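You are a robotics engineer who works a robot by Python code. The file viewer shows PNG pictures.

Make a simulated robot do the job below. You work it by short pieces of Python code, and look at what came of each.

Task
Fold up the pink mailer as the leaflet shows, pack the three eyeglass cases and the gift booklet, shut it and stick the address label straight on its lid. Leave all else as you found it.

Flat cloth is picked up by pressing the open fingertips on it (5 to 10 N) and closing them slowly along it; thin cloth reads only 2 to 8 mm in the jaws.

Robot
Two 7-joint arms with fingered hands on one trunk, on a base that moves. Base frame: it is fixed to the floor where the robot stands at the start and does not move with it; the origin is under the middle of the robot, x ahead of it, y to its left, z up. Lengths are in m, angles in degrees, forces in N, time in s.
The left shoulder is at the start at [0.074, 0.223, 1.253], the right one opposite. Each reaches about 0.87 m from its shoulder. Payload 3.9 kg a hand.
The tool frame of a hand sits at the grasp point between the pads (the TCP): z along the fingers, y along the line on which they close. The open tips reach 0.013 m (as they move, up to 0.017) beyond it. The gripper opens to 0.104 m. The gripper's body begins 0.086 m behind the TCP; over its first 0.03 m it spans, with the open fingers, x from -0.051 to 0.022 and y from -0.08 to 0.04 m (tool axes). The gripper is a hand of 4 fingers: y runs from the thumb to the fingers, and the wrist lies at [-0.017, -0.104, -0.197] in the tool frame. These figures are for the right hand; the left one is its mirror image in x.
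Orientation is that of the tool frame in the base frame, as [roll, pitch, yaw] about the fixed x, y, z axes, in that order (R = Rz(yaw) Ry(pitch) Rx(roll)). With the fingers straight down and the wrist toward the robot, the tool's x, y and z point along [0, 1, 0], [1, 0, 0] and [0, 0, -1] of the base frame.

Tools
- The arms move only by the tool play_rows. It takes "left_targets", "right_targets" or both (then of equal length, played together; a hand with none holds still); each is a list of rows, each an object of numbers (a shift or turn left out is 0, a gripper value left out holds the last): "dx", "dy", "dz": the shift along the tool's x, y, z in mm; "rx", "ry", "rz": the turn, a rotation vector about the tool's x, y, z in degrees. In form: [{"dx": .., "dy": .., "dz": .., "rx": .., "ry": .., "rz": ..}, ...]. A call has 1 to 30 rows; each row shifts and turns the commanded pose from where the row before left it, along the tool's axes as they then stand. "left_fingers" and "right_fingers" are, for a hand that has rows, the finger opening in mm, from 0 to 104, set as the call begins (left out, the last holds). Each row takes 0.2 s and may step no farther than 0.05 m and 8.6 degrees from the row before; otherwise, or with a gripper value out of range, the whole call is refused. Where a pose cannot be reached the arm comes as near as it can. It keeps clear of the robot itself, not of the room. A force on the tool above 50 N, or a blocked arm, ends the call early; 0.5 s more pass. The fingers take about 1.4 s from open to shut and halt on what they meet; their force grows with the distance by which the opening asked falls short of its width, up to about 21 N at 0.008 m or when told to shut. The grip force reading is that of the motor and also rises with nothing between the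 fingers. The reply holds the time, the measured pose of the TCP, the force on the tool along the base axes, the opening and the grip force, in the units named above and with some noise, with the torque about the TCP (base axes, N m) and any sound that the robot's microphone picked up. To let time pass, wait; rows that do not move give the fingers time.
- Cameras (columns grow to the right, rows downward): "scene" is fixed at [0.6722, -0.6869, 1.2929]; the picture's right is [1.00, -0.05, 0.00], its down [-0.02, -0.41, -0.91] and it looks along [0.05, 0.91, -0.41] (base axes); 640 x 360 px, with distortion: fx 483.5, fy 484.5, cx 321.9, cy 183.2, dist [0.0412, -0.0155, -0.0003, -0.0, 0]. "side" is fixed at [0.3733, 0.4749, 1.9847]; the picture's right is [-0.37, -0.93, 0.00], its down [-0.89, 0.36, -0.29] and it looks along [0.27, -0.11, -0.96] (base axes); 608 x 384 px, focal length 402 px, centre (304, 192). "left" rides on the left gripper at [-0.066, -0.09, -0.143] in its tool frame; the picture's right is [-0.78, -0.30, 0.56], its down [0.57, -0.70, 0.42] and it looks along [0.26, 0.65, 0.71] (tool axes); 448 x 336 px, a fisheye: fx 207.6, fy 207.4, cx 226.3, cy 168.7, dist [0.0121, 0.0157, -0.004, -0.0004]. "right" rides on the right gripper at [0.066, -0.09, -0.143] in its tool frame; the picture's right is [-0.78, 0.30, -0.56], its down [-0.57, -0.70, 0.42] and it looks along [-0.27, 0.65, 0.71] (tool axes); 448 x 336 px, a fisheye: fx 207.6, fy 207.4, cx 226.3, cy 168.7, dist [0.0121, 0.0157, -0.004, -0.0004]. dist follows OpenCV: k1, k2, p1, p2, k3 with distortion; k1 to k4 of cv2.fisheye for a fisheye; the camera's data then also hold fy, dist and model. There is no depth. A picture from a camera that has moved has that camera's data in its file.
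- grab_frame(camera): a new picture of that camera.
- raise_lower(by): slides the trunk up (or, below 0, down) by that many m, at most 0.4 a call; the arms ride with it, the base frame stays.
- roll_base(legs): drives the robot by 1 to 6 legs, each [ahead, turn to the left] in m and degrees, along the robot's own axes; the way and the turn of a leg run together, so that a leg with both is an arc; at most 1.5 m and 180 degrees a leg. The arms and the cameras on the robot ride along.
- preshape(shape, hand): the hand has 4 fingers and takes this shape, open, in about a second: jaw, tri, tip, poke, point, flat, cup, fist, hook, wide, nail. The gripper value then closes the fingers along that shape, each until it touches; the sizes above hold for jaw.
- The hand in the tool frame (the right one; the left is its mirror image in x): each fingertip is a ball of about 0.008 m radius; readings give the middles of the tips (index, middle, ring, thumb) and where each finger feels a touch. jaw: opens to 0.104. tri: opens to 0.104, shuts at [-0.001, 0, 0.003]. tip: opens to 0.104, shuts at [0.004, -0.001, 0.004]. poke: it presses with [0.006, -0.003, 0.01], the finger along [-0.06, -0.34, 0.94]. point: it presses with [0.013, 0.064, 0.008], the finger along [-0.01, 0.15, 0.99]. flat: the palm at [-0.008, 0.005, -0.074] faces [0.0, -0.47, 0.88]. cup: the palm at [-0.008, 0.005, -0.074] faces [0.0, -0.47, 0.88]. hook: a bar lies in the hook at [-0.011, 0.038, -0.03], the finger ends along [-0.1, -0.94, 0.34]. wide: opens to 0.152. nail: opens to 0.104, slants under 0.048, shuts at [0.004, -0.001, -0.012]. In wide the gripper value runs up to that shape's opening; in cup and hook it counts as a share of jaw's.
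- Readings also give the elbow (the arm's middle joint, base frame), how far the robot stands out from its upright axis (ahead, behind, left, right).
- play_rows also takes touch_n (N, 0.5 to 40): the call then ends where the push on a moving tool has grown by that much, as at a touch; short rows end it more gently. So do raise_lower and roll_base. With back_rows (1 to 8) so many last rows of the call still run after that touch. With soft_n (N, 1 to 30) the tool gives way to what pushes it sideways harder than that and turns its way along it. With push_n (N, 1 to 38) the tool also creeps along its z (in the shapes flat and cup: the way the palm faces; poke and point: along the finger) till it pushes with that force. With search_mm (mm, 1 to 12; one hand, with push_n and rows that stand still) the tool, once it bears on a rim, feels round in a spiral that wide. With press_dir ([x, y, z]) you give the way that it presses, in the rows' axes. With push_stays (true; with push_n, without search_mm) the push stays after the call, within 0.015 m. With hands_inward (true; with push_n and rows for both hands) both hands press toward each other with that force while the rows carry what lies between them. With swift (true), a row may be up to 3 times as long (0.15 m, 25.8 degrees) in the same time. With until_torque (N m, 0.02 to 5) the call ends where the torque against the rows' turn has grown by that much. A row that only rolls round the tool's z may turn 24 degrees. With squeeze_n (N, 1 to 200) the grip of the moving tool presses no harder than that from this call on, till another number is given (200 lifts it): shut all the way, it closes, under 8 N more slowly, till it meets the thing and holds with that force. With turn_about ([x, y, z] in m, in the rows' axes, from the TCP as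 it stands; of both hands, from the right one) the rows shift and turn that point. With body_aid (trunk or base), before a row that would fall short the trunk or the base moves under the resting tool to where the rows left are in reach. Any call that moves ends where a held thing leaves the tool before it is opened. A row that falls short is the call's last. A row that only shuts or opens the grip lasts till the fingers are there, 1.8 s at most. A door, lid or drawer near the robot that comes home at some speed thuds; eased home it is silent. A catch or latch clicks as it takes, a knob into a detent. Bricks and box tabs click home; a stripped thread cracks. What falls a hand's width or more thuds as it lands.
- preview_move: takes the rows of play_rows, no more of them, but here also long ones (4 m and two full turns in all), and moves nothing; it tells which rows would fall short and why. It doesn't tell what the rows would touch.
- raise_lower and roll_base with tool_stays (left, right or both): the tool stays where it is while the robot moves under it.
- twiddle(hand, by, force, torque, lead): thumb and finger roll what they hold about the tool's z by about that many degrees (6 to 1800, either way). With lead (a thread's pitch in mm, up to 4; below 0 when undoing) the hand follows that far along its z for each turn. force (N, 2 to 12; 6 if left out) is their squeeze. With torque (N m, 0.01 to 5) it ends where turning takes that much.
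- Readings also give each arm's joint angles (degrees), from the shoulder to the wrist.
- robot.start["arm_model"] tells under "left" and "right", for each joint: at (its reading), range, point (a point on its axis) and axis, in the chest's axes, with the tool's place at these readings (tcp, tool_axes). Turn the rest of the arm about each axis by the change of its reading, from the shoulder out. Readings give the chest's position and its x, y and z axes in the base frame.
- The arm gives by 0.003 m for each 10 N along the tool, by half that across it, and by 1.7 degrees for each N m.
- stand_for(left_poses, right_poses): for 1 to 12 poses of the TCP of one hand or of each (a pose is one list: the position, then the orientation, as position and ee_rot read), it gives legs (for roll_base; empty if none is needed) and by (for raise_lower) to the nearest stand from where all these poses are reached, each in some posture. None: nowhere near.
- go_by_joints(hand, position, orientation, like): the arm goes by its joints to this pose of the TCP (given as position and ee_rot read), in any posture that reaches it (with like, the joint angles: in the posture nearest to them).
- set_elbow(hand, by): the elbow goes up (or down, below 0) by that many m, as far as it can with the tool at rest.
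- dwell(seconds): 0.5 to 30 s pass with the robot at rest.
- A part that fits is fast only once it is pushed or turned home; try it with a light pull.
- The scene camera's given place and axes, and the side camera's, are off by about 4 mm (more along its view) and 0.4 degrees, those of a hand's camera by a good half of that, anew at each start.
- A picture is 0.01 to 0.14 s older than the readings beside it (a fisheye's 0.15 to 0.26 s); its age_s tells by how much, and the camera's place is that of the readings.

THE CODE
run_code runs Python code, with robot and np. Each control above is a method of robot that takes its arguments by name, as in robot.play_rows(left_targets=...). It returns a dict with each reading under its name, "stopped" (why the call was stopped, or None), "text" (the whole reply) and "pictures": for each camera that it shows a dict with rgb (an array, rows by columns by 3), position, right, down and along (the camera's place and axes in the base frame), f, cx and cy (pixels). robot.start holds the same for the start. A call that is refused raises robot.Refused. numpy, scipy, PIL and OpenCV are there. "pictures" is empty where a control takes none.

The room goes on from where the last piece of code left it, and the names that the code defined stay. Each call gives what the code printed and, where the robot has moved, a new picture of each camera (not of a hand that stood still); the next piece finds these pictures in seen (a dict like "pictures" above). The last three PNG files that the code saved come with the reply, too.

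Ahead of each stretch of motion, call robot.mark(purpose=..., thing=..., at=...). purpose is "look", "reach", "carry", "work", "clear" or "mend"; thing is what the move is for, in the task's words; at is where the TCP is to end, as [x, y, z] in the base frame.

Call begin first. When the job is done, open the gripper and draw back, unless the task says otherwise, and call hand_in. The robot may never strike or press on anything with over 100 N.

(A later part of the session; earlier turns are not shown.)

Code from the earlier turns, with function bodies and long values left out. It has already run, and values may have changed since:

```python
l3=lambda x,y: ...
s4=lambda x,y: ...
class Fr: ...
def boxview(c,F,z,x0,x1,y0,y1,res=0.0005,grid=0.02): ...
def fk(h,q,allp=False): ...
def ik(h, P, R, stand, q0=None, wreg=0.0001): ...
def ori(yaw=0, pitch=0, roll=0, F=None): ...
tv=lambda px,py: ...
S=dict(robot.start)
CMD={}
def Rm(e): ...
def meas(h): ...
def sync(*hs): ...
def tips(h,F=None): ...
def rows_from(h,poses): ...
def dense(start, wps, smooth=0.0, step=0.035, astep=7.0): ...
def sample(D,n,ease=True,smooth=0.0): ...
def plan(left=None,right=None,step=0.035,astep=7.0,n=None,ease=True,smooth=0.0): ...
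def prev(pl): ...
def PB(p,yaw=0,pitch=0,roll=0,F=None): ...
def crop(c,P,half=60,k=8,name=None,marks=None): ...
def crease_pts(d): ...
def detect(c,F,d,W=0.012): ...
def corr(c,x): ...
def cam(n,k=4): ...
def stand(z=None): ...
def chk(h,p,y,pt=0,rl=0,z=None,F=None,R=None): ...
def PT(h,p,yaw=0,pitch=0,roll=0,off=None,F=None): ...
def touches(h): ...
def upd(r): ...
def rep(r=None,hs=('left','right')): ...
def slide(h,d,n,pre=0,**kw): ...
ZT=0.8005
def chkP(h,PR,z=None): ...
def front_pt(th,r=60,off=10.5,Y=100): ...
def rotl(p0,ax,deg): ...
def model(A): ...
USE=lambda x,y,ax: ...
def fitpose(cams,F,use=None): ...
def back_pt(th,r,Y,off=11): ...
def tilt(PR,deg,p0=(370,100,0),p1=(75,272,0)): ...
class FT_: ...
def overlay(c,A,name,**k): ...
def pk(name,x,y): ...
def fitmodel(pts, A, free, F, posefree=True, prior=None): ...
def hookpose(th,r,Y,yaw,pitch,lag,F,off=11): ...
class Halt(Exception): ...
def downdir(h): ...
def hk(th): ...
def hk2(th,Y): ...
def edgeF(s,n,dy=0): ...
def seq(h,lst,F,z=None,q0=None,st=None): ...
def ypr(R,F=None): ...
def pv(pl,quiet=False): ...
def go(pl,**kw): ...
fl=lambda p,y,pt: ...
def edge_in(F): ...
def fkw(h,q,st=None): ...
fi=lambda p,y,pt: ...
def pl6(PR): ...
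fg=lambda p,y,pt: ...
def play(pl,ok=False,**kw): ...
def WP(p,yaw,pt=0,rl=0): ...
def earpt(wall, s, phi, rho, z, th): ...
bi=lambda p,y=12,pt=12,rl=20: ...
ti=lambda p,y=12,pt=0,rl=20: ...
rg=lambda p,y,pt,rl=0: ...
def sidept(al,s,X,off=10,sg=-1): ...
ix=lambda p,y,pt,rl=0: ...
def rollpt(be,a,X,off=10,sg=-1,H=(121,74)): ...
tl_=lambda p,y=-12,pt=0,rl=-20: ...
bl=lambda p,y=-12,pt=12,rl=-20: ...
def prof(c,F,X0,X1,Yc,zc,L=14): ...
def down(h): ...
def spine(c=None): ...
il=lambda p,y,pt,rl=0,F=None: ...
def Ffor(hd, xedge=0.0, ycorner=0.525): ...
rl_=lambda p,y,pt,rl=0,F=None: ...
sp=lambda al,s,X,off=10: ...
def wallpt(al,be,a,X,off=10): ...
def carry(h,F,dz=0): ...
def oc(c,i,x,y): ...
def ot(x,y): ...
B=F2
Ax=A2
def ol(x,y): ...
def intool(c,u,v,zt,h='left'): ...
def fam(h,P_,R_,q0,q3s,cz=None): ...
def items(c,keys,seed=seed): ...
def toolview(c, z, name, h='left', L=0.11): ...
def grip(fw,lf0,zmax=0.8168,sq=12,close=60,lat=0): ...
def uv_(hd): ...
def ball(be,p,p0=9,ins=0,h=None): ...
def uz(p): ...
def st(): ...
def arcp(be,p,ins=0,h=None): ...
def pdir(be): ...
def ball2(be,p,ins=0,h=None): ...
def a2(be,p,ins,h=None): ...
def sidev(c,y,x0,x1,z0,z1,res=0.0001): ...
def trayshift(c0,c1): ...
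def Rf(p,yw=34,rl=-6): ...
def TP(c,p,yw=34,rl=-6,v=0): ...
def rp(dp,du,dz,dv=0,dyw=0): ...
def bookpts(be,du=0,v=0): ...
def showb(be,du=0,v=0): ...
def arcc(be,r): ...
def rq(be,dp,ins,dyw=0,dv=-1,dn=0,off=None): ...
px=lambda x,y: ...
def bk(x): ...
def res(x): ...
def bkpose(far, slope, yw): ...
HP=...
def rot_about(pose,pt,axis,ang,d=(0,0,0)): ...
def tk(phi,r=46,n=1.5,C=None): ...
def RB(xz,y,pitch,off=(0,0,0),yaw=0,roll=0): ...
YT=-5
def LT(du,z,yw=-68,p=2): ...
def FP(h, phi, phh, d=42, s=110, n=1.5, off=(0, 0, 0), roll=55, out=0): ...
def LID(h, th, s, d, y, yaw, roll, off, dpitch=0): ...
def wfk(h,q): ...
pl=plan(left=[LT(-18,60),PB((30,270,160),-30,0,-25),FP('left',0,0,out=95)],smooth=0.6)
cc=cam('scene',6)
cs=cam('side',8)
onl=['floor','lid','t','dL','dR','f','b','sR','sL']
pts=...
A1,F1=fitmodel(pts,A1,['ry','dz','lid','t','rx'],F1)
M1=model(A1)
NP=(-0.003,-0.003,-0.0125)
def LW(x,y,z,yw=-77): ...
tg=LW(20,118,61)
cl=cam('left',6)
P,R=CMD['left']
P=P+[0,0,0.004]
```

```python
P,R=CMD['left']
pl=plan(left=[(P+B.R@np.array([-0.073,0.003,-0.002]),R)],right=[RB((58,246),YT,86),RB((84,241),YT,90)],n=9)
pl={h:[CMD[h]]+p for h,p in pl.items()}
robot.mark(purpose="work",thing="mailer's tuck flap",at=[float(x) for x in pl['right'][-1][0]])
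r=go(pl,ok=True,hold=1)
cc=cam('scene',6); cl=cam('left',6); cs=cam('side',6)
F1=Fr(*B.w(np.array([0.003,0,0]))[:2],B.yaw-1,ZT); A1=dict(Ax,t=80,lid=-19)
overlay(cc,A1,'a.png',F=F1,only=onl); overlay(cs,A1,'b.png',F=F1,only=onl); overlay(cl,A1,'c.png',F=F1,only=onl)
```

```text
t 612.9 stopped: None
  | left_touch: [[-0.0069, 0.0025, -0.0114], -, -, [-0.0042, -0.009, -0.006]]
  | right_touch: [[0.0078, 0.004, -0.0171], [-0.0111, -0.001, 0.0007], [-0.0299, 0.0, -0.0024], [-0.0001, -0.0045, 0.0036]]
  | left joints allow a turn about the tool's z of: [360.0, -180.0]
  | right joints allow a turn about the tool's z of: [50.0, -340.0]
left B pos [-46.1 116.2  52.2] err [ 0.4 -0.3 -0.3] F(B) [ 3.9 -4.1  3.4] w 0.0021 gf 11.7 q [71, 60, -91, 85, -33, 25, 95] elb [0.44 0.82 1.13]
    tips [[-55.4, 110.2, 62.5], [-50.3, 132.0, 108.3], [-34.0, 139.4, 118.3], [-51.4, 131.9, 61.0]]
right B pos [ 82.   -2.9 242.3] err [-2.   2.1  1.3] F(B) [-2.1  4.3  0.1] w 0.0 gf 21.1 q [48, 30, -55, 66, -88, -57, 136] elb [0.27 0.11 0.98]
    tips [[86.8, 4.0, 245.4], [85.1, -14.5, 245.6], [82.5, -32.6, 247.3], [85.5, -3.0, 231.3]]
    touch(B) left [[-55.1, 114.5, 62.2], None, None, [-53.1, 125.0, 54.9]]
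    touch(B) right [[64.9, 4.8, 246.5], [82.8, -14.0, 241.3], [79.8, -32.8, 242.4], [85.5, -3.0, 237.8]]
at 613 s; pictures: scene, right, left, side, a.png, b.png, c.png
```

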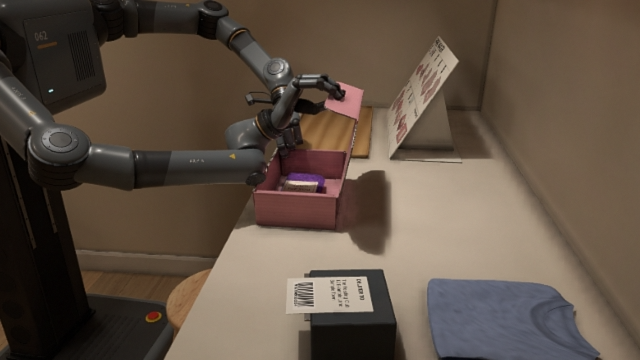

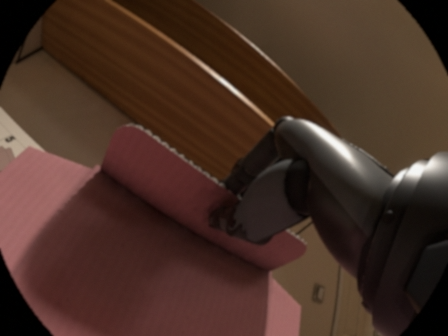

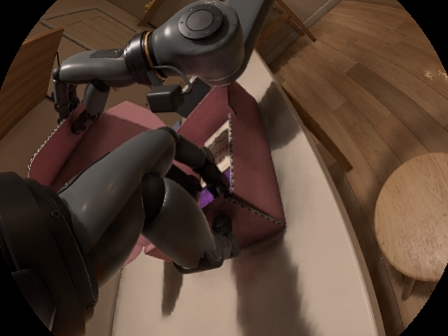

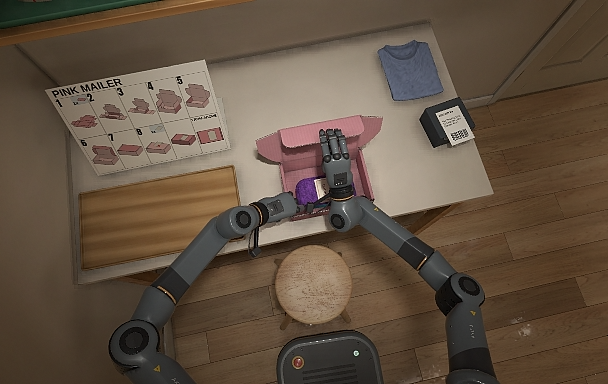

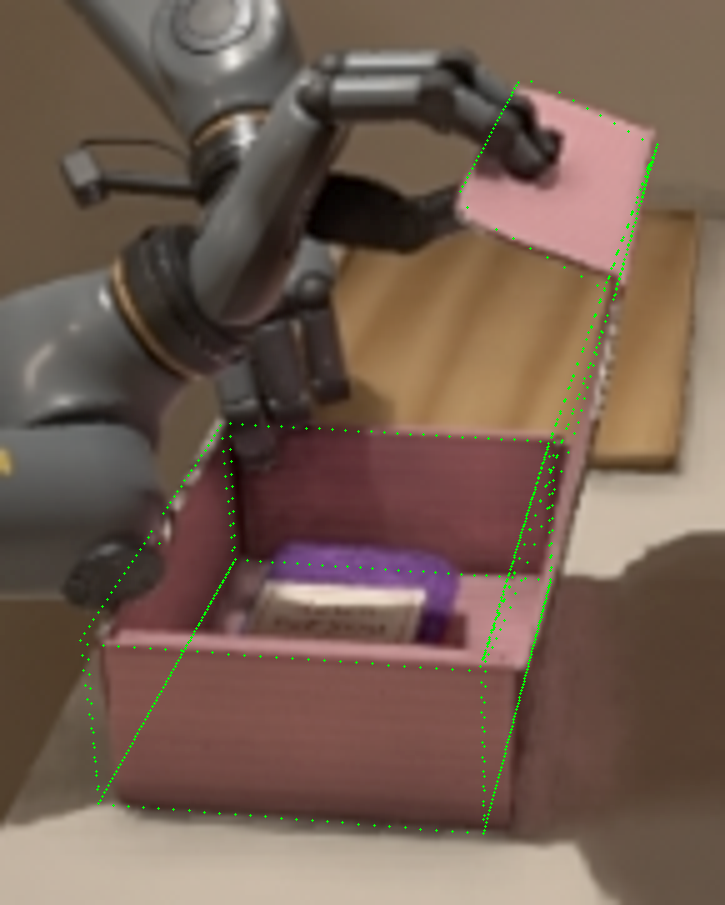

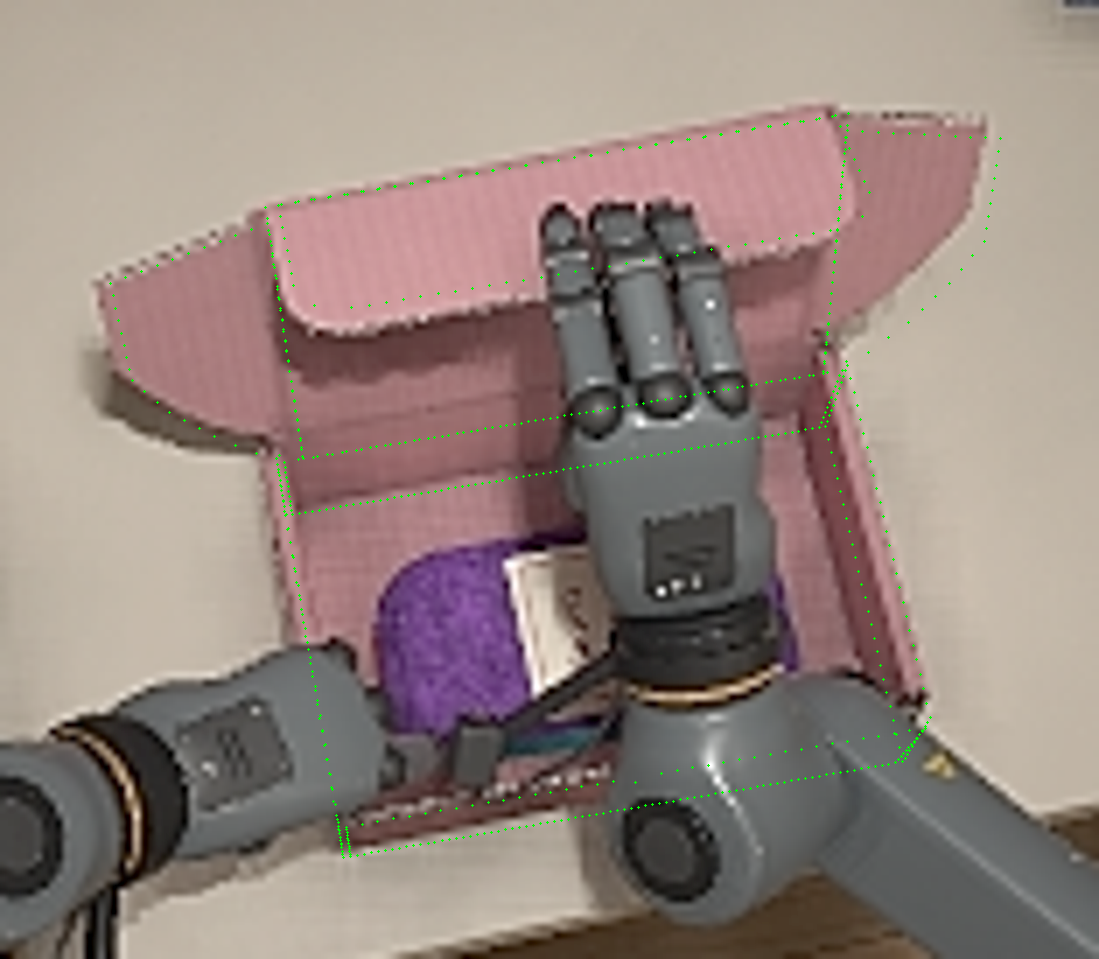

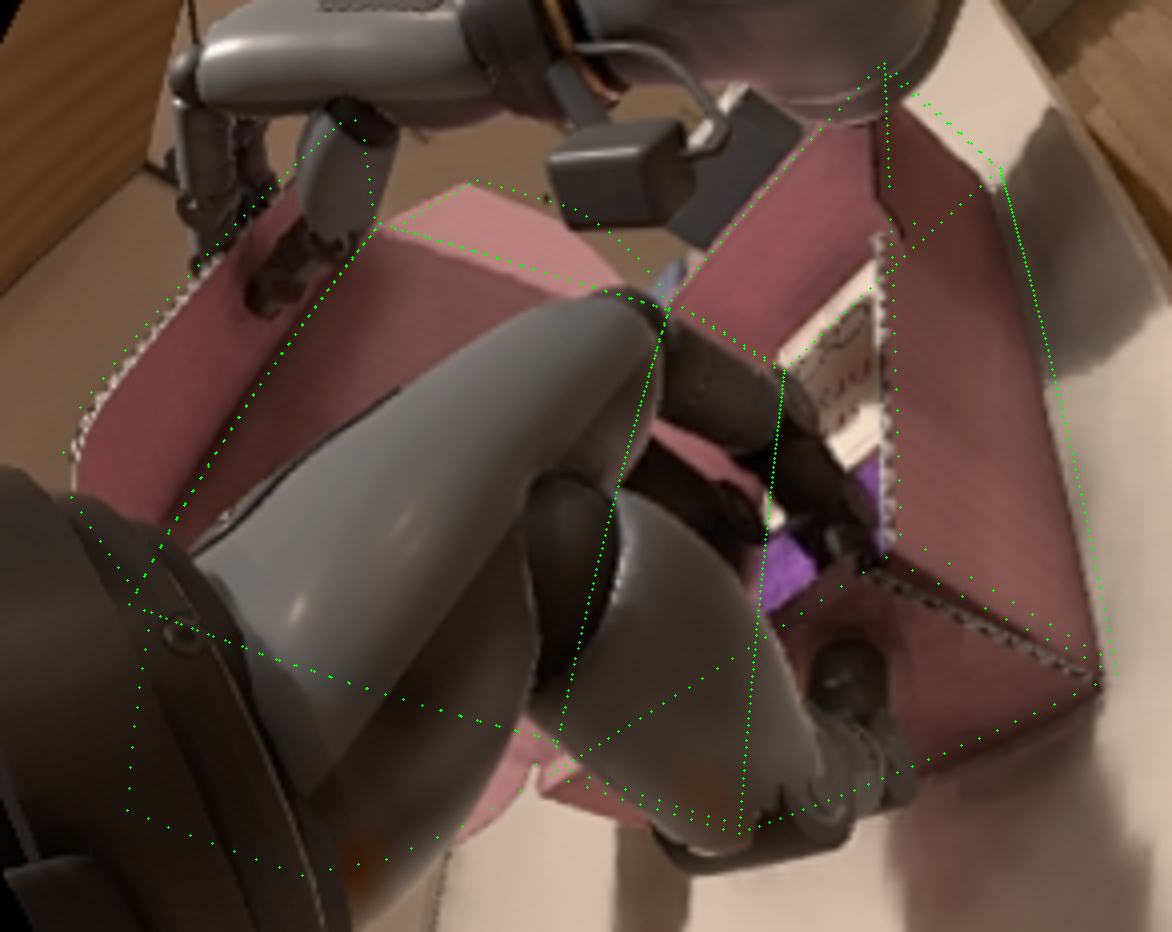

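```python
def Cth(th,H=(85,74)): t=np.radians(th); return np.array(H)+154.4*np.array([-np.sin(t),np.cos(t)])
FO=(0,0.023,0.004)
def TF(th,ph,pt,r=45,n=9.5): return RB(tk(ph,r,n,Cth(th)),YT,pt,off=FO)
wps=[TF(-14.5,72,85),TF(-13.5,82,80),TF(-12,93,76),TF(-9,105,73),TF(-6,117,72),TF(-4,127,72)]
for q in wps: print((B.b(q[0])*1000).round(),(B.b(q[0]+q[1]@np.array([-0.017,-0.104,-0.197]))*1000).round())
robot.mark(purpose="work",thing="mailer's tuck flap",at=[float(x) for x in wps[-1][0]])
r=go({'right':wps},rf=30,ok=True,hold=2)
cc=cam('scene',6); cl=cam('left',6)
F1=Fr(*B.w(np.array([0.007,0,0]))[:2],B.yaw+1,ZT); A1=dict(Ax,t=128,lid=-5)
overlay(cc,A1,'a.png',F=F1,only=onl); overlay(cl,A1,'c.png',F=F1,only=onl)
```

```text
[ 78.  -5. 224.] [-128.  -22.  137.]
[ 70.  -5. 218.] [-142.  -22.  150.]
[ 62.  -5. 211.] [-154.  -22.  158.]
[ 53.  -5. 203.] [-166.  -22.  161.]
[ 46.  -5. 195.] [-174.  -22.  157.]
[ 43.  -5. 188.] [-176.  -22.  150.]
t 615.0 stopped: None
  | left_mean force: [3.04, -3.5, 3.11]
  | left_touch: [[-0.008, 0.0028, -0.0121], -, -, [-0.0046, -0.0095, -0.0059]]
  | right_mean force: [-0.81, 1.26, 5.61]
  | right_touch: [[0.0093, 0.0167, 0.009], [-0.0105, 0.0221, 0.0123], -, -]
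  | right joints allow a turn about the tool's z of: [110.0, -270.0]
right B pos [ 41.1  -5.1 191.5] err [-2.1 -0.1  3.6] F(B) [-2.   0.2  6.5] w 0.03 gf 0.0 q [37, 33, -51, 84, -72, -50, 114] elb [0.22 0.1  0.94]
    tips [[51.6, 3.6, 210.6], [53.1, -16.2, 212.6], [48.5, -35.6, 213.9], [36.7, -5.0, 168.0]]
    touch(B) right [[54.6, 4.2, 204.8], [59.3, -15.6, 209.0], None, None]
at 615 s; pictures: scene, right, side, a.png, c.png
```

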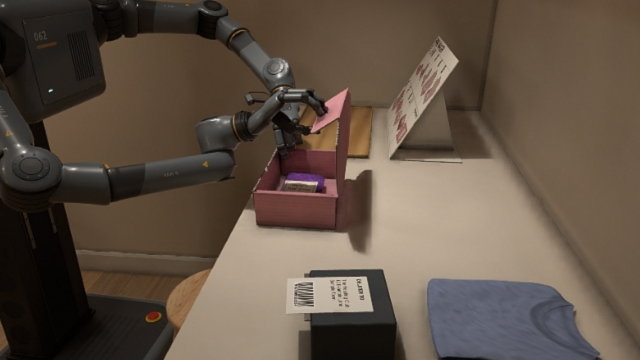

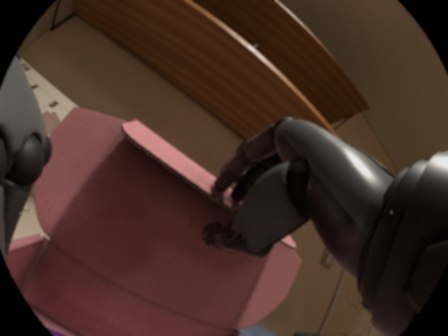

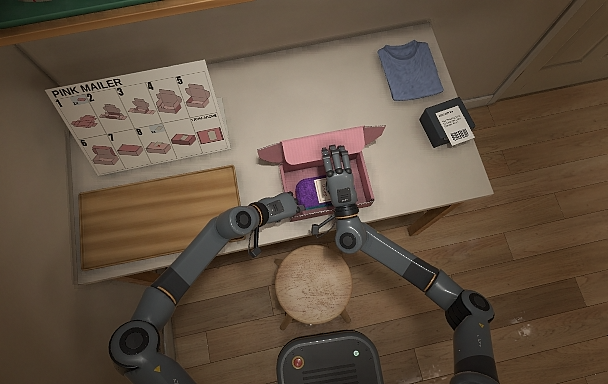

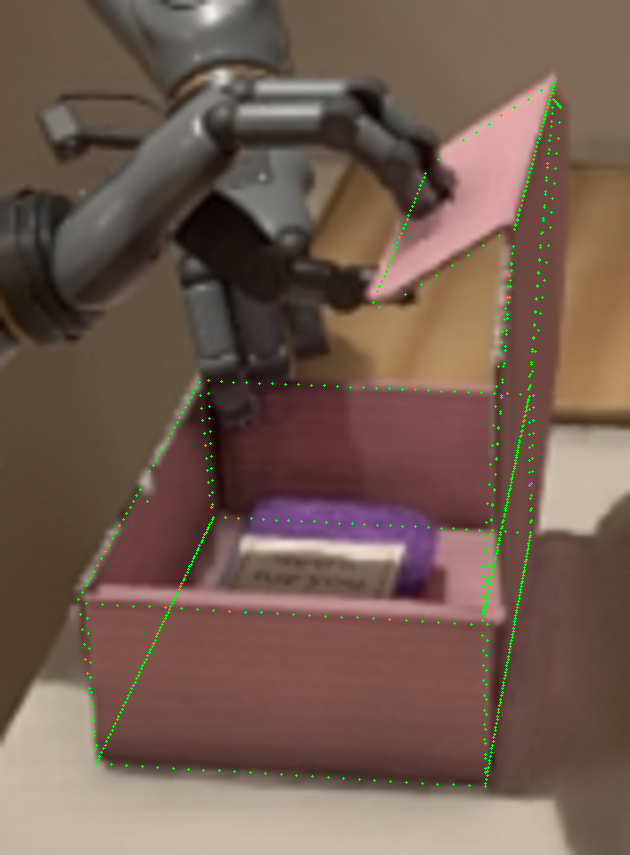

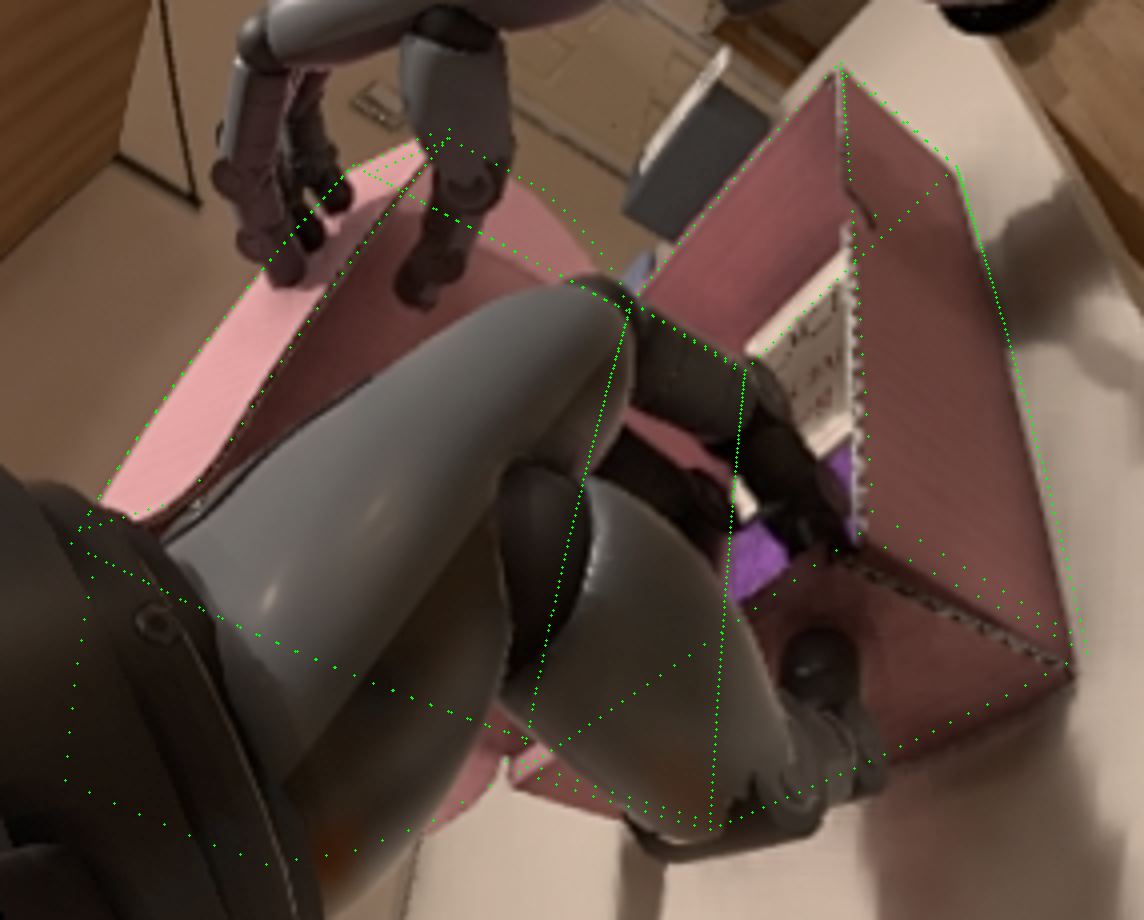

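```python
wps=[TF(-3,112,71),TF(-2,95,68),TF(-1,80,63,48),TF(0,68,56,60),TF(0,62,50,85)]
robot.mark(purpose="clear",thing="mailer's tuck flap",at=[float(x) for x in wps[-1][0]])
r=go(plan(right=wps),ok=True,show=False)
P,R=CMD['left']
pl=plan(left=[(P+[0,0,0.003],R),(P+B.R@np.array([0,0.004,0.04]),R),PB((-25,190,150),-50,10,-10),PB((35,245,215),-15,3,-42)],right=[PB((-30,-70,255),0,35,15),PB((-10,-190,250),0,15,35),PB((35,-240,240),0,5,48)],smooth=0.5)
pl={h:[CMD[h]]*2+p for h,p in pl.items()}
robot.mark(purpose="reach",thing="mailer's dust flaps",at=[float(x) for x in pl['left'][-1][0]])
r=go(pl,lf=40,rf=45,ok=True)
cc=cam('scene',6); cl=cam('left',6); cs=cam('side',6); cr=cam('right',6)
A1=dict(Ax,t=68,lid=-2)
overlay(cc,A1,'a.png',F=F1,only=onl); overlay(cs,A1,'b.png',F=F1,only=onl); overlay(cr,A1,'c.png',F=F1,only=onl)
```

```text
t 621.3 stopped: None
  | left joints allow a turn about the tool's z of: [60.0, -10.0]
  | right joints allow a turn about the tool's z of: [100.0, -50.0]
left B pos [ 35.3 248.8 213.8] err [ 0.3  3.8 -1.2] F(B) [0.6 0.4 0.3] w 0.0406 gf 0.1 q [89, 72, -106, 73, -8, 38, 156] elb [0.41 0.84 1.21]
    tips [[61.3, 243.2, 230.6], [39.5, 288.3, 240.2], [41.3, 308.0, 233.5], [8.5, 264.2, 222.3]]
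right B pos [  34.8 -239.3  238.6] err [-0.2  0.7 -1.4] F(B) [0.  0.8 0.4] w 0.0441 gf 0.0 q [43, 51, -7, 78, 85, -67, 26] elb [0.21 0.02 1.03]
    tips [[64.9, -231.5, 245.3], [66.2, -245.5, 229.3], [65.3, -262.4, 216.2], [4.0, -235.8, 235.1]]
at 621 s; pictures: scene, right, left, side, a.png, b.png, c.png
```

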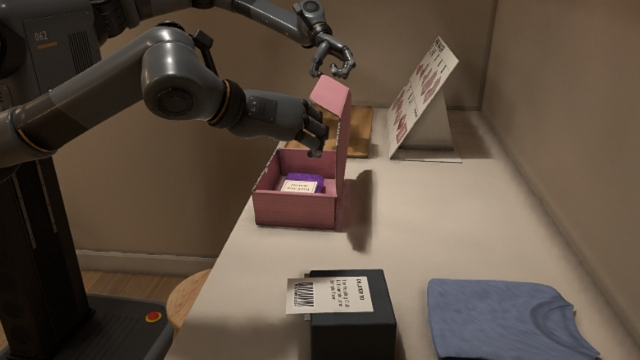

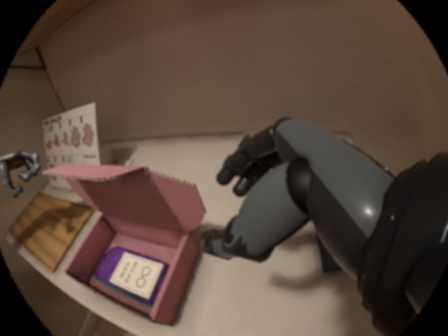

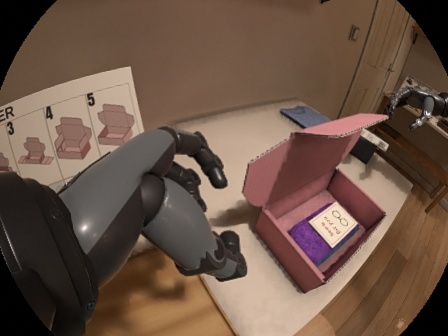

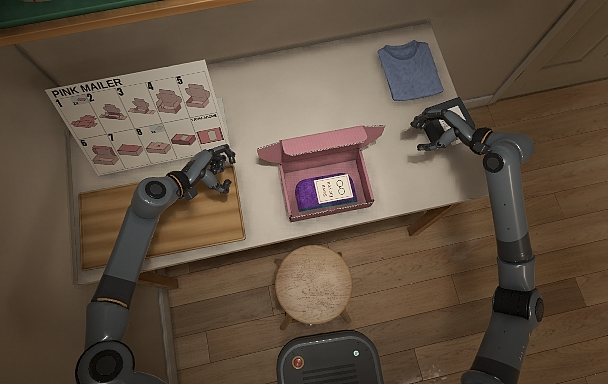

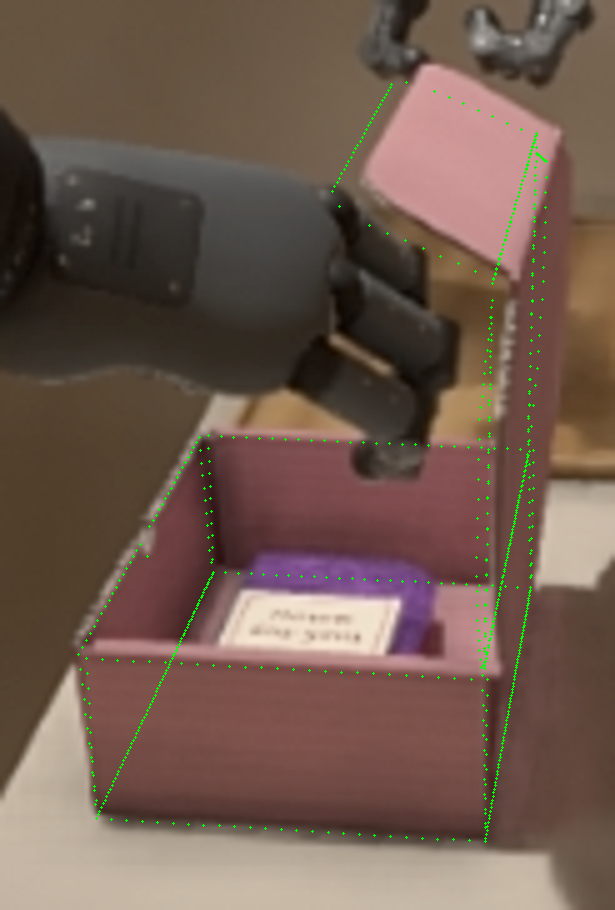

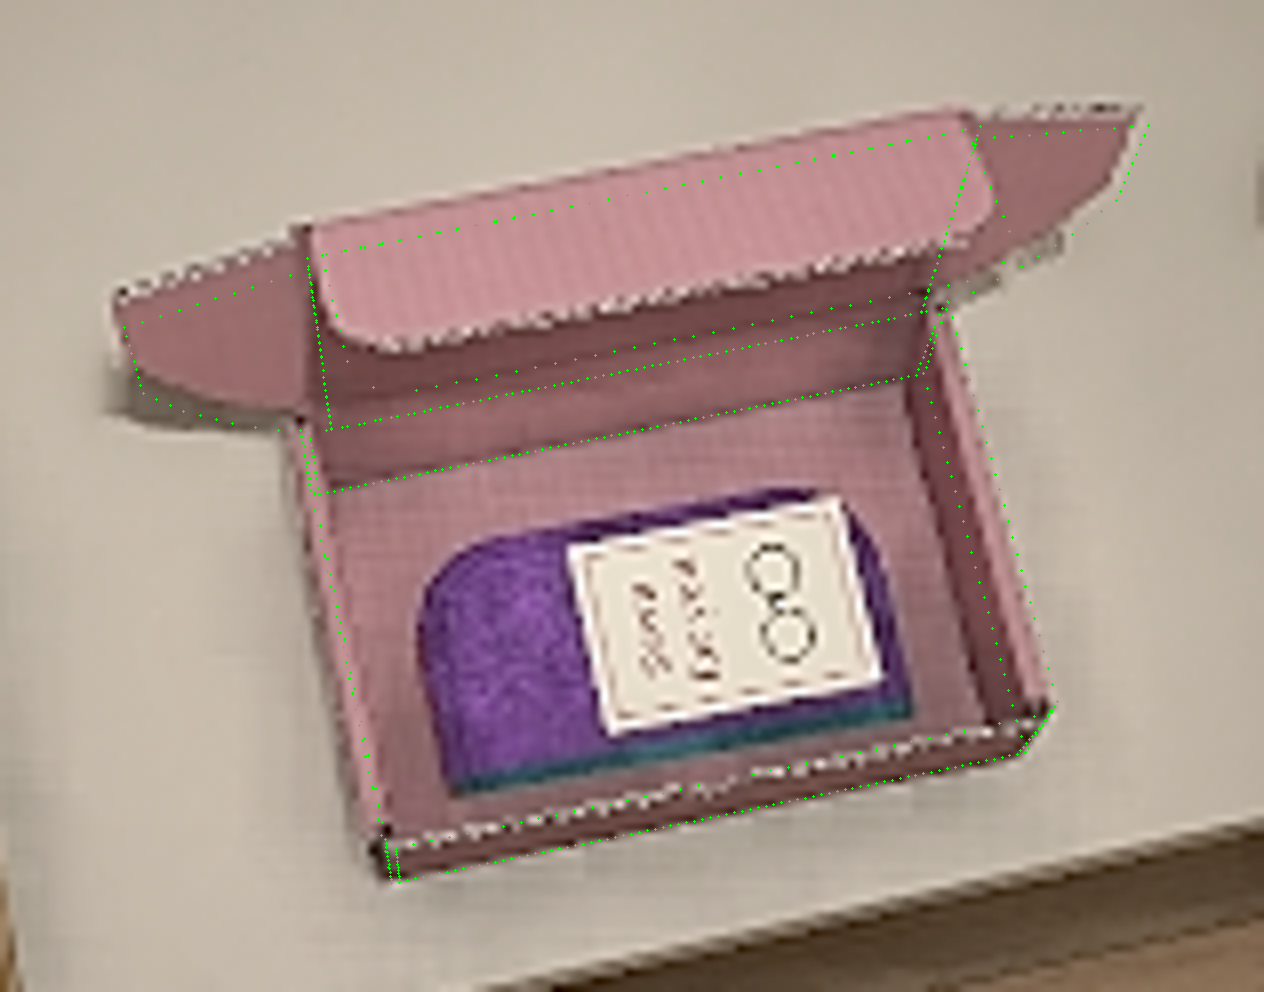

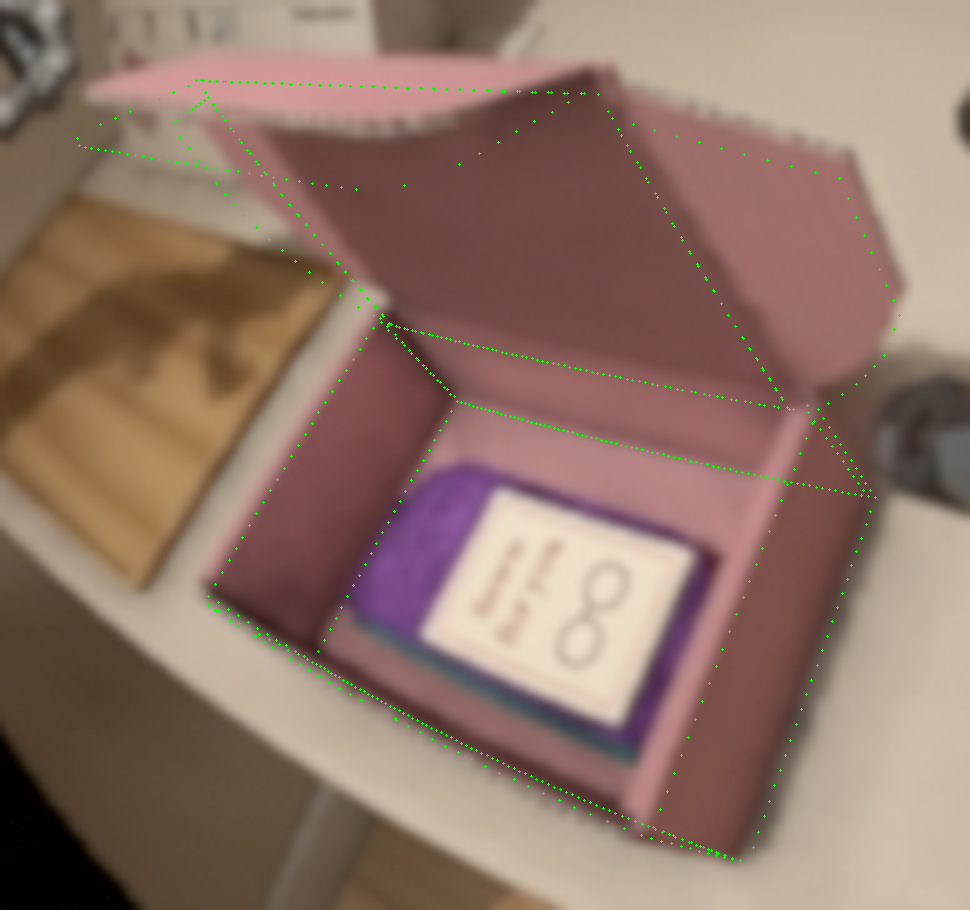

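```python
pts=[('f',6,pk('a.png',80,645)),('floor',0,pk('a.png',98,815)),('lid',3,pk('a.png',515,277)),('lid',2,pk('a.png',560,128)),('t',3,pk('a.png',425,66)),('b',3,pk('a.png',498,668)),
('f',2,pk('b.png',380,848)),('f',6,pk('b.png',1048,705)),('dL',5,pk('b.png',115,297)),('dR',5,pk('b.png',1140,108)),('t',4,pk('b.png',400,347)),('lid',2,pk('b.png',298,232)),('lid',3,pk('b.png',972,114)),('b',2,pk('b.png',300,425)),
('dR',5,pk('c.png',850,155)),('dR',4,pk('c.png',904,286)),('lid',3,pk('c.png',610,70)),('f',2,pk('c.png',208,585)),('f',6,pk('c.png',638,835)),('floor',0,pk('c.png',738,858))]
A1,F1=fitmodel(pts,A1,['lid','t','dL','dR','b'],F1)
B0=B; B=F1; M=model(A1); Cx=M['lid'][2][[0,2]]; Hx=M['lid'][0][[0,2]]; print((B0.b(B.o)*1000).round(1),B.yaw,Hx,Cx,M['dL'][5],M['dR'][5])
overlay(cl,A1,'a.png',F=B,only=onl)
FO=(0,0.026,0.004)
def flapseq(h):
    g=[FP(h,a,b,roll=50) for a,b in ((10,14),(20,28),(30,42),(39,56),(47,69))]
    p=[FP(h,a,b,roll=50,n=9.5,off=FO,d=42) for a,b in ((54,62),(66,56),(80,51),(94,47),(108,44),(120,43))]
    return g,p
for h in ('left','right'):
    g,p=flapseq(h); sg=1 if h=='left' else -1
    for P,R in g[-1:]+p: print({k:(B.b(P+R@(np.array(HP[k])*[sg,1,1]))*1000).round().tolist() for k in ('wrist','cam','thumbbase','tcp')})
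    pl=plan(**{h:[FP(h,0,0,roll=50,out=60),FP(h,0,0,roll=50)]+g+p}); pv(pl)
```

```text
pose [  0.6903   0.2822 -10.2297] {'f': 86.9, 'b': 87.9, 'lid': 1.0, 'sL': 90.0, 'pL': 90.0, 'iL': 90.0, 'sR': 90.0, 'pR': 90.0, 'iR': 90.0, 'efL': 90.0, 'ebL': 90.0, 'efR': 90.0, 'ebR': 90.0, 't': 62.6, 'dL': -2.7, 'dR': -4.3} res [0.4 1.4 0.3 0.1 0.2 1.2 0.3 1.  1.9 0.4 0.2 1.2 0.8 0.6 0.5 1.  0.1 0.
 0.5 0.9 0.3 0.1 0.1 0.1 0.2 0.9 0.3 1.1 0.6 0.6 0.1 1.2 0.4 1.  0.1 2.8
 0.7 0.8 0.7 0.3]
[8.5 2.2 0. ] -10.22966214852353 [81.698  73.9498] [ 84.7767 228.4191] [ 87.2159 174.9277 199.3647] [  88.8709 -174.8264  199.3317]
{'wrist': [-134.0, 103.0, 298.0], 'cam': [-41.0, 82.0, 326.0], 'thumbbase': [-36.0, 91.0, 239.0], 'tcp': [54.0, 142.0, 184.0]}
{'wrist': [-151.0, 107.0, 300.0], 'cam': [-61.0, 75.0, 329.0], 'thumbbase': [-55.0, 83.0, 242.0], 'tcp': [41.0, 123.0, 187.0]}
{'wrist': [-160.0, 122.0, 300.0], 'cam': [-74.0, 81.0, 329.0], 'thumbbase': [-67.0, 88.0, 242.0], 'tcp': [32.0, 118.0, 187.0]}
{'wrist': [-166.0, 131.0, 300.0], 'cam': [-83.0, 83.0, 329.0], 'thumbbase': [-76.0, 90.0, 242.0], 'tcp': [25.0, 110.0, 187.0]}
{'wrist': [-168.0, 136.0, 300.0], 'cam': [-89.0, 82.0, 329.0], 'thumbbase': [-81.0, 88.0, 242.0], 'tcp': [21.0, 102.0, 187.0]}
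{'wrist': [-167.0, 136.0, 300.0], 'cam': [-91.0, 78.0, 329.0], 'thumbbase': [-83.0, 84.0, 242.0], 'tcp': [20.0, 92.0, 187.0]}
{'wrist': [-165.0, 131.0, 300.0], 'cam': [-90.0, 71.0, 329.0], 'thumbbase': [-82.0, 77.0, 242.0], 'tcp': [22.0, 84.0, 187.0]}
19 rows; every row is in reach
{'wrist': [-134.0, -103.0, 298.0], 'cam': [-41.0, -82.0, 326.0], 'thumbbase': [-36.0, -91.0, 239.0], 'tcp': [54.0, -142.0, 184.0]}
{'wrist': [-151.0, -107.0, 300.0], 'cam': [-61.0, -75.0, 329.0], 'thumbbase': [-55.0, -83.0, 242.0], 'tcp': [41.0, -123.0, 187.0]}
{'wrist': [-160.0, -122.0, 300.0], 'cam': [-74.0, -81.0, 329.0], 'thumbbase': [-67.0, -88.0, 242.0], 'tcp': [32.0, -118.0, 187.0]}
{'wrist': [-166.0, -131.0, 300.0], 'cam': [-83.0, -83.0, 329.0], 'thumbbase': [-76.0, -90.0, 242.0], 'tcp': [25.0, -110.0, 187.0]}
{'wrist': [-168.0, -136.0, 300.0], 'cam': [-89.0, -82.0, 329.0], 'thumbbase': [-81.0, -88.0, 242.0], 'tcp': [21.0, -102.0, 187.0]}
{'wrist': [-167.0, -136.0, 300.0], 'cam': [-91.0, -78.0, 329.0], 'thumbbase': [-83.0, -84.0, 242.0], 'tcp': [20.0, -92.0, 187.0]}
{'wrist': [-165.0, -131.0, 300.0], 'cam': [-90.0, -71.0, 329.0], 'thumbbase': [-82.0, -77.0, 242.0], 'tcp': [22.0, -84.0, 187.0]}
19 rows; every row is in reach
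at 621 s; pictures: scene, side, a.png
```

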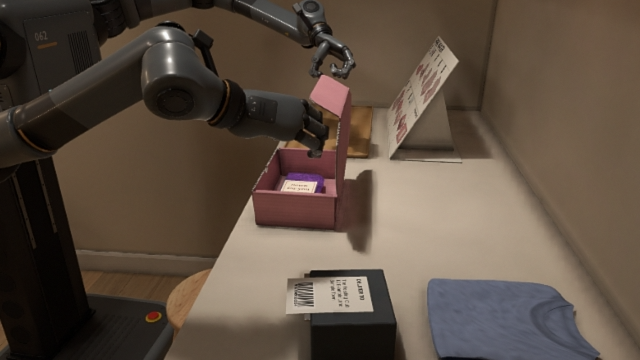

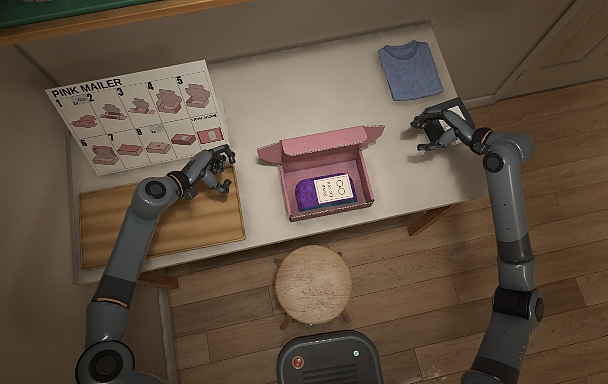

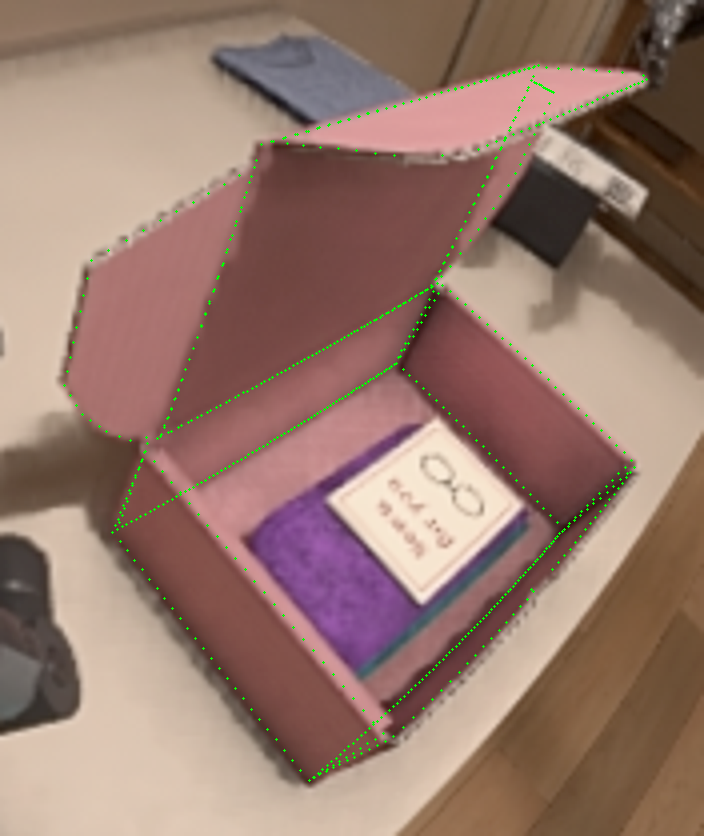

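```python
upd(robot.preshape(shape='jaw',hand='left'))
def fp0(h,out=0): return FP(h,-3,0,roll=50,out=out,n=3.5)
pl=plan(left=[fp0('left',55),fp0('left')],right=[fp0('right',55),fp0('right')],smooth=0.4,n=7)
robot.mark(purpose="reach",thing="mailer's dust flaps",at=[float(x) for x in pl['left'][-1][0]])
r=go(pl,lf=40,rf=40,squeeze_n=200,show=False)
r=go({h:[CMD[h]]*4 for h in ('left','right')},lf=0,rf=0,ok=True)
cl=cam('left',4); cr=cam('right',4); overlay(cl,A1,'a.png',F=B,only=onl); overlay(cr,A1,'b.png',F=B,only=onl)
```

```text
t 627.2 stopped: None
  | left_mean force: [0.11, -0.22, -0.05]
  | left_touch: [[-0.0068, 0.0003, 0.004], [0.0102, -0.0009, 0.0022], [0.0287, -0.0023, 0.0014], [-0.0005, -0.0041, 0.0037]]
  | right_mean force: [0.0, 0.1, -0.06]
  | right_touch: [[0.0071, -0.0011, 0.0036], [-0.0116, -0.0032, 0.0028], [-0.0291, -0.0036, 0.0009], [-0.0006, -0.0054, 0.0016]]
  | left joints allow a turn about the tool's z of: [60.0, -20.0]
  | right joints allow a turn about the tool's z of: [60.0, -20.0]
left B pos [ 90.4 153.7 182. ] err [ 0.8 -0.  -2. ] F(B) [ 0.3 -0.3  0. ] w 0.0 gf 21.5 q [89, 57, -111, 69, 10, 19, 158] elb [0.45 0.78 1.19]
    tips [[96.2, 146.1, 185.0], [95.6, 158.4, 172.4], [93.4, 172.6, 157.9], [81.7, 151.9, 180.2]]
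right B pos [  88.2 -154.5  183.6] err [-1.4 -0.7 -0.4] F(B) [-0.4 -0.4  0.6] w 0.0002 gf 21.0 q [56, 36, -15, 56, 83, -63, 19] elb [0.28 0.08 1.05]
    tips [[91.5, -147.1, 186.6], [90.8, -159.7, 174.8], [89.6, -173.5, 159.5], [77.1, -153.1, 181.7]]
    touch(B) left [[90.6, 146.3, 184.6], [89.5, 158.6, 172.8], [88.2, 171.1, 159.1], [86.3, 150.6, 180.0]]
    touch(B) right [[87.1, -147.2, 186.7], [85.0, -159.8, 172.9], [84.7, -172.4, 160.7], [82.8, -153.6, 182.1]]
at 627 s; pictures: scene, right, left, side, a.png, b.png
```

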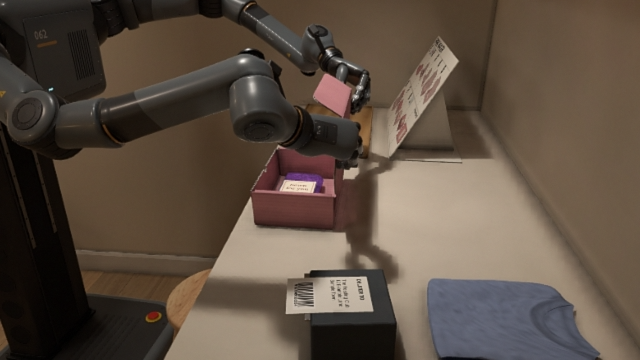

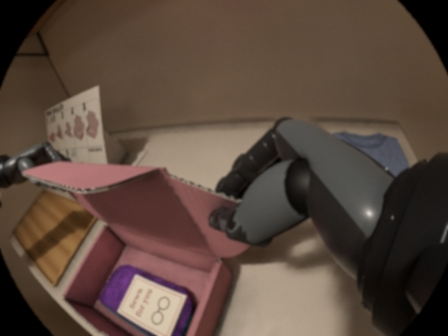

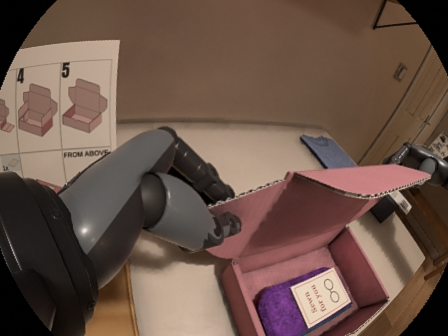

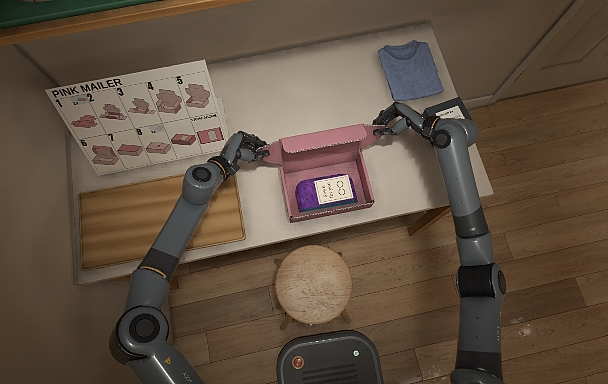

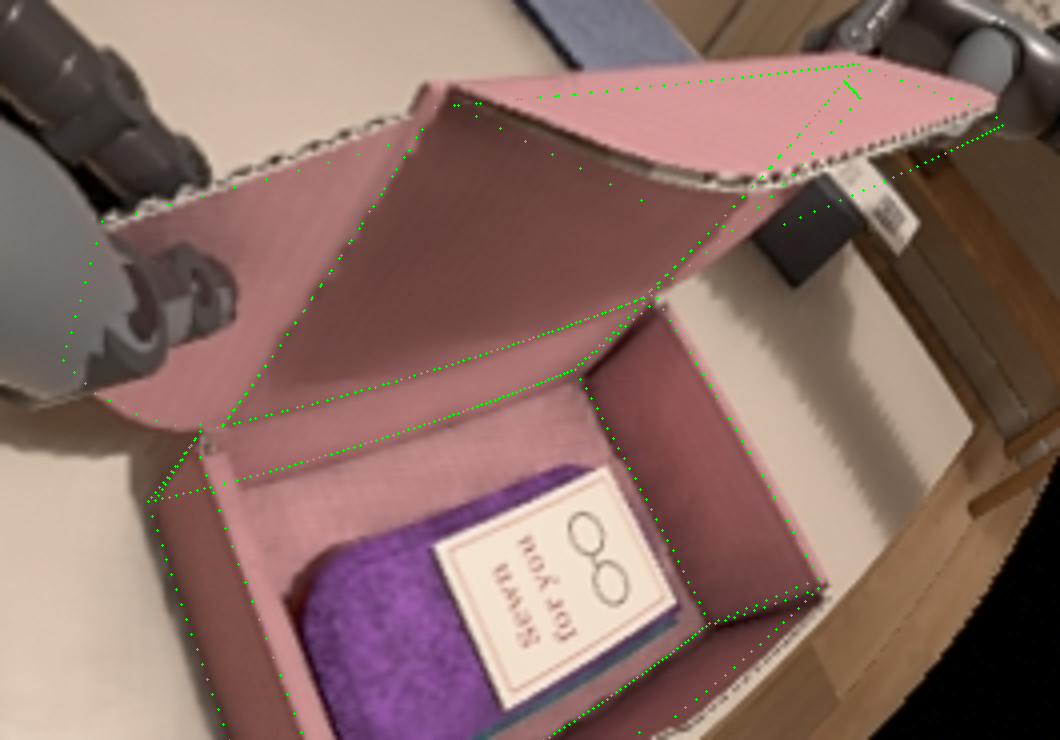

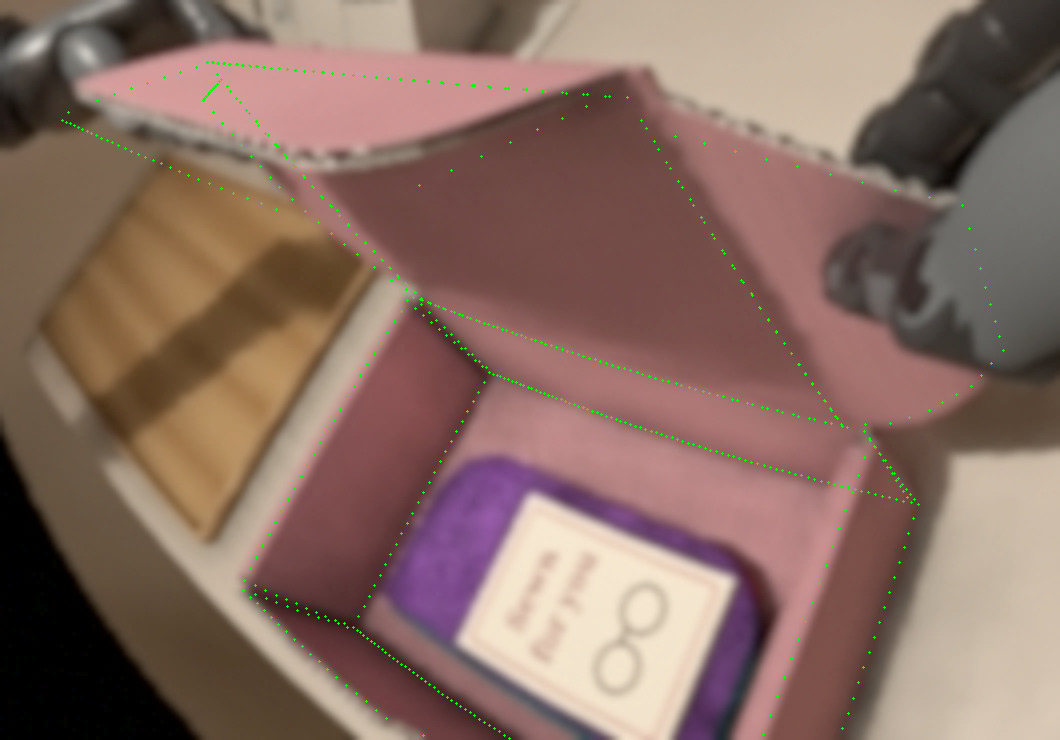

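```python
PO=(0,-0.0025,0.003)
def gseq(h): return [FP(h,a,b,roll=50,d=40,s=107.5,n=1.5,off=PO) for a,b in ((2,5),(9,13),(19,24),(31,35),(44,46),(57,55),(70,62),(82,66))]
pl=plan(left=gseq('left'),right=gseq('right'))
robot.mark(purpose="work",thing="mailer's dust flaps",at=[float(x) for x in pl['left'][-1][0]])
r=go(pl,ok=True,hold=2)
A2=dict(A1,dL=82,dR=82); cl=cam('left',4); cs=cam('side',4); cc=cam('scene',4)
overlay(cl,A2,'a.png',F=B,only=onl); overlay(cs,A2,'b.png',F=B,only=onl); overlay(cc,A2,'c.png',F=B,only=onl)
```

```text
t 629.9 stopped: None
  | left_mean force: [0.82, 4.28, 0.37]
  | left_touch: [[-0.0082, 0.0, 0.005], [0.0106, -0.0012, 0.0028], [0.0296, -0.0024, 0.0011], [-0.0007, -0.0042, 0.0021]]
  | right_mean force: [-1.87, -4.28, 3.32]
  | right_touch: [[0.0079, -0.0009, 0.0045], [-0.0097, -0.0035, 0.004], [-0.0292, -0.0063, 0.0], [-0.0003, -0.0054, 0.002]]
  | left joints allow a turn about the tool's z of: [120.0, -80.0]
  | right joints allow a turn about the tool's z of: [120.0, -360.0]
left B pos [ 40.5 126.7 184.6] err [-2.9  4.5  1.2] F(B) [0.1 3.8 0.8] w 0.0 gf 20.8 q [79, 46, -84, 100, 28, -87, 167] elb [0.47 0.74 1.13]
    tips [[49.8, 129.1, 187.6], [38.1, 133.5, 175.1], [24.0, 136.5, 161.9], [37.9, 118.3, 183.3]]
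right B pos [  41.2 -125.6  186.1] err [-2.2 -3.3  2.7] F(B) [-0.4 -4.1  3.1] w 0.0002 gf 20.9 q [37, 26, -28, 98, -6, -80, 118] elb [0.23 0.12 0.94]
    tips [[49.0, -126.6, 189.2], [37.2, -130.0, 175.5], [24.2, -133.0, 164.0], [38.5, -114.0, 185.2]]
    touch(B) left [[48.8, 123.1, 187.6], [35.7, 127.6, 174.7], [22.7, 132.0, 161.3], [40.7, 122.1, 183.8]]
    touch(B) right [[48.6, -121.3, 189.3], [36.9, -123.7, 176.1], [21.6, -127.4, 163.6], [40.3, -120.1, 184.6]]
at 630 s; pictures: scene, right, left, side, a.png, b.png, c.png
```

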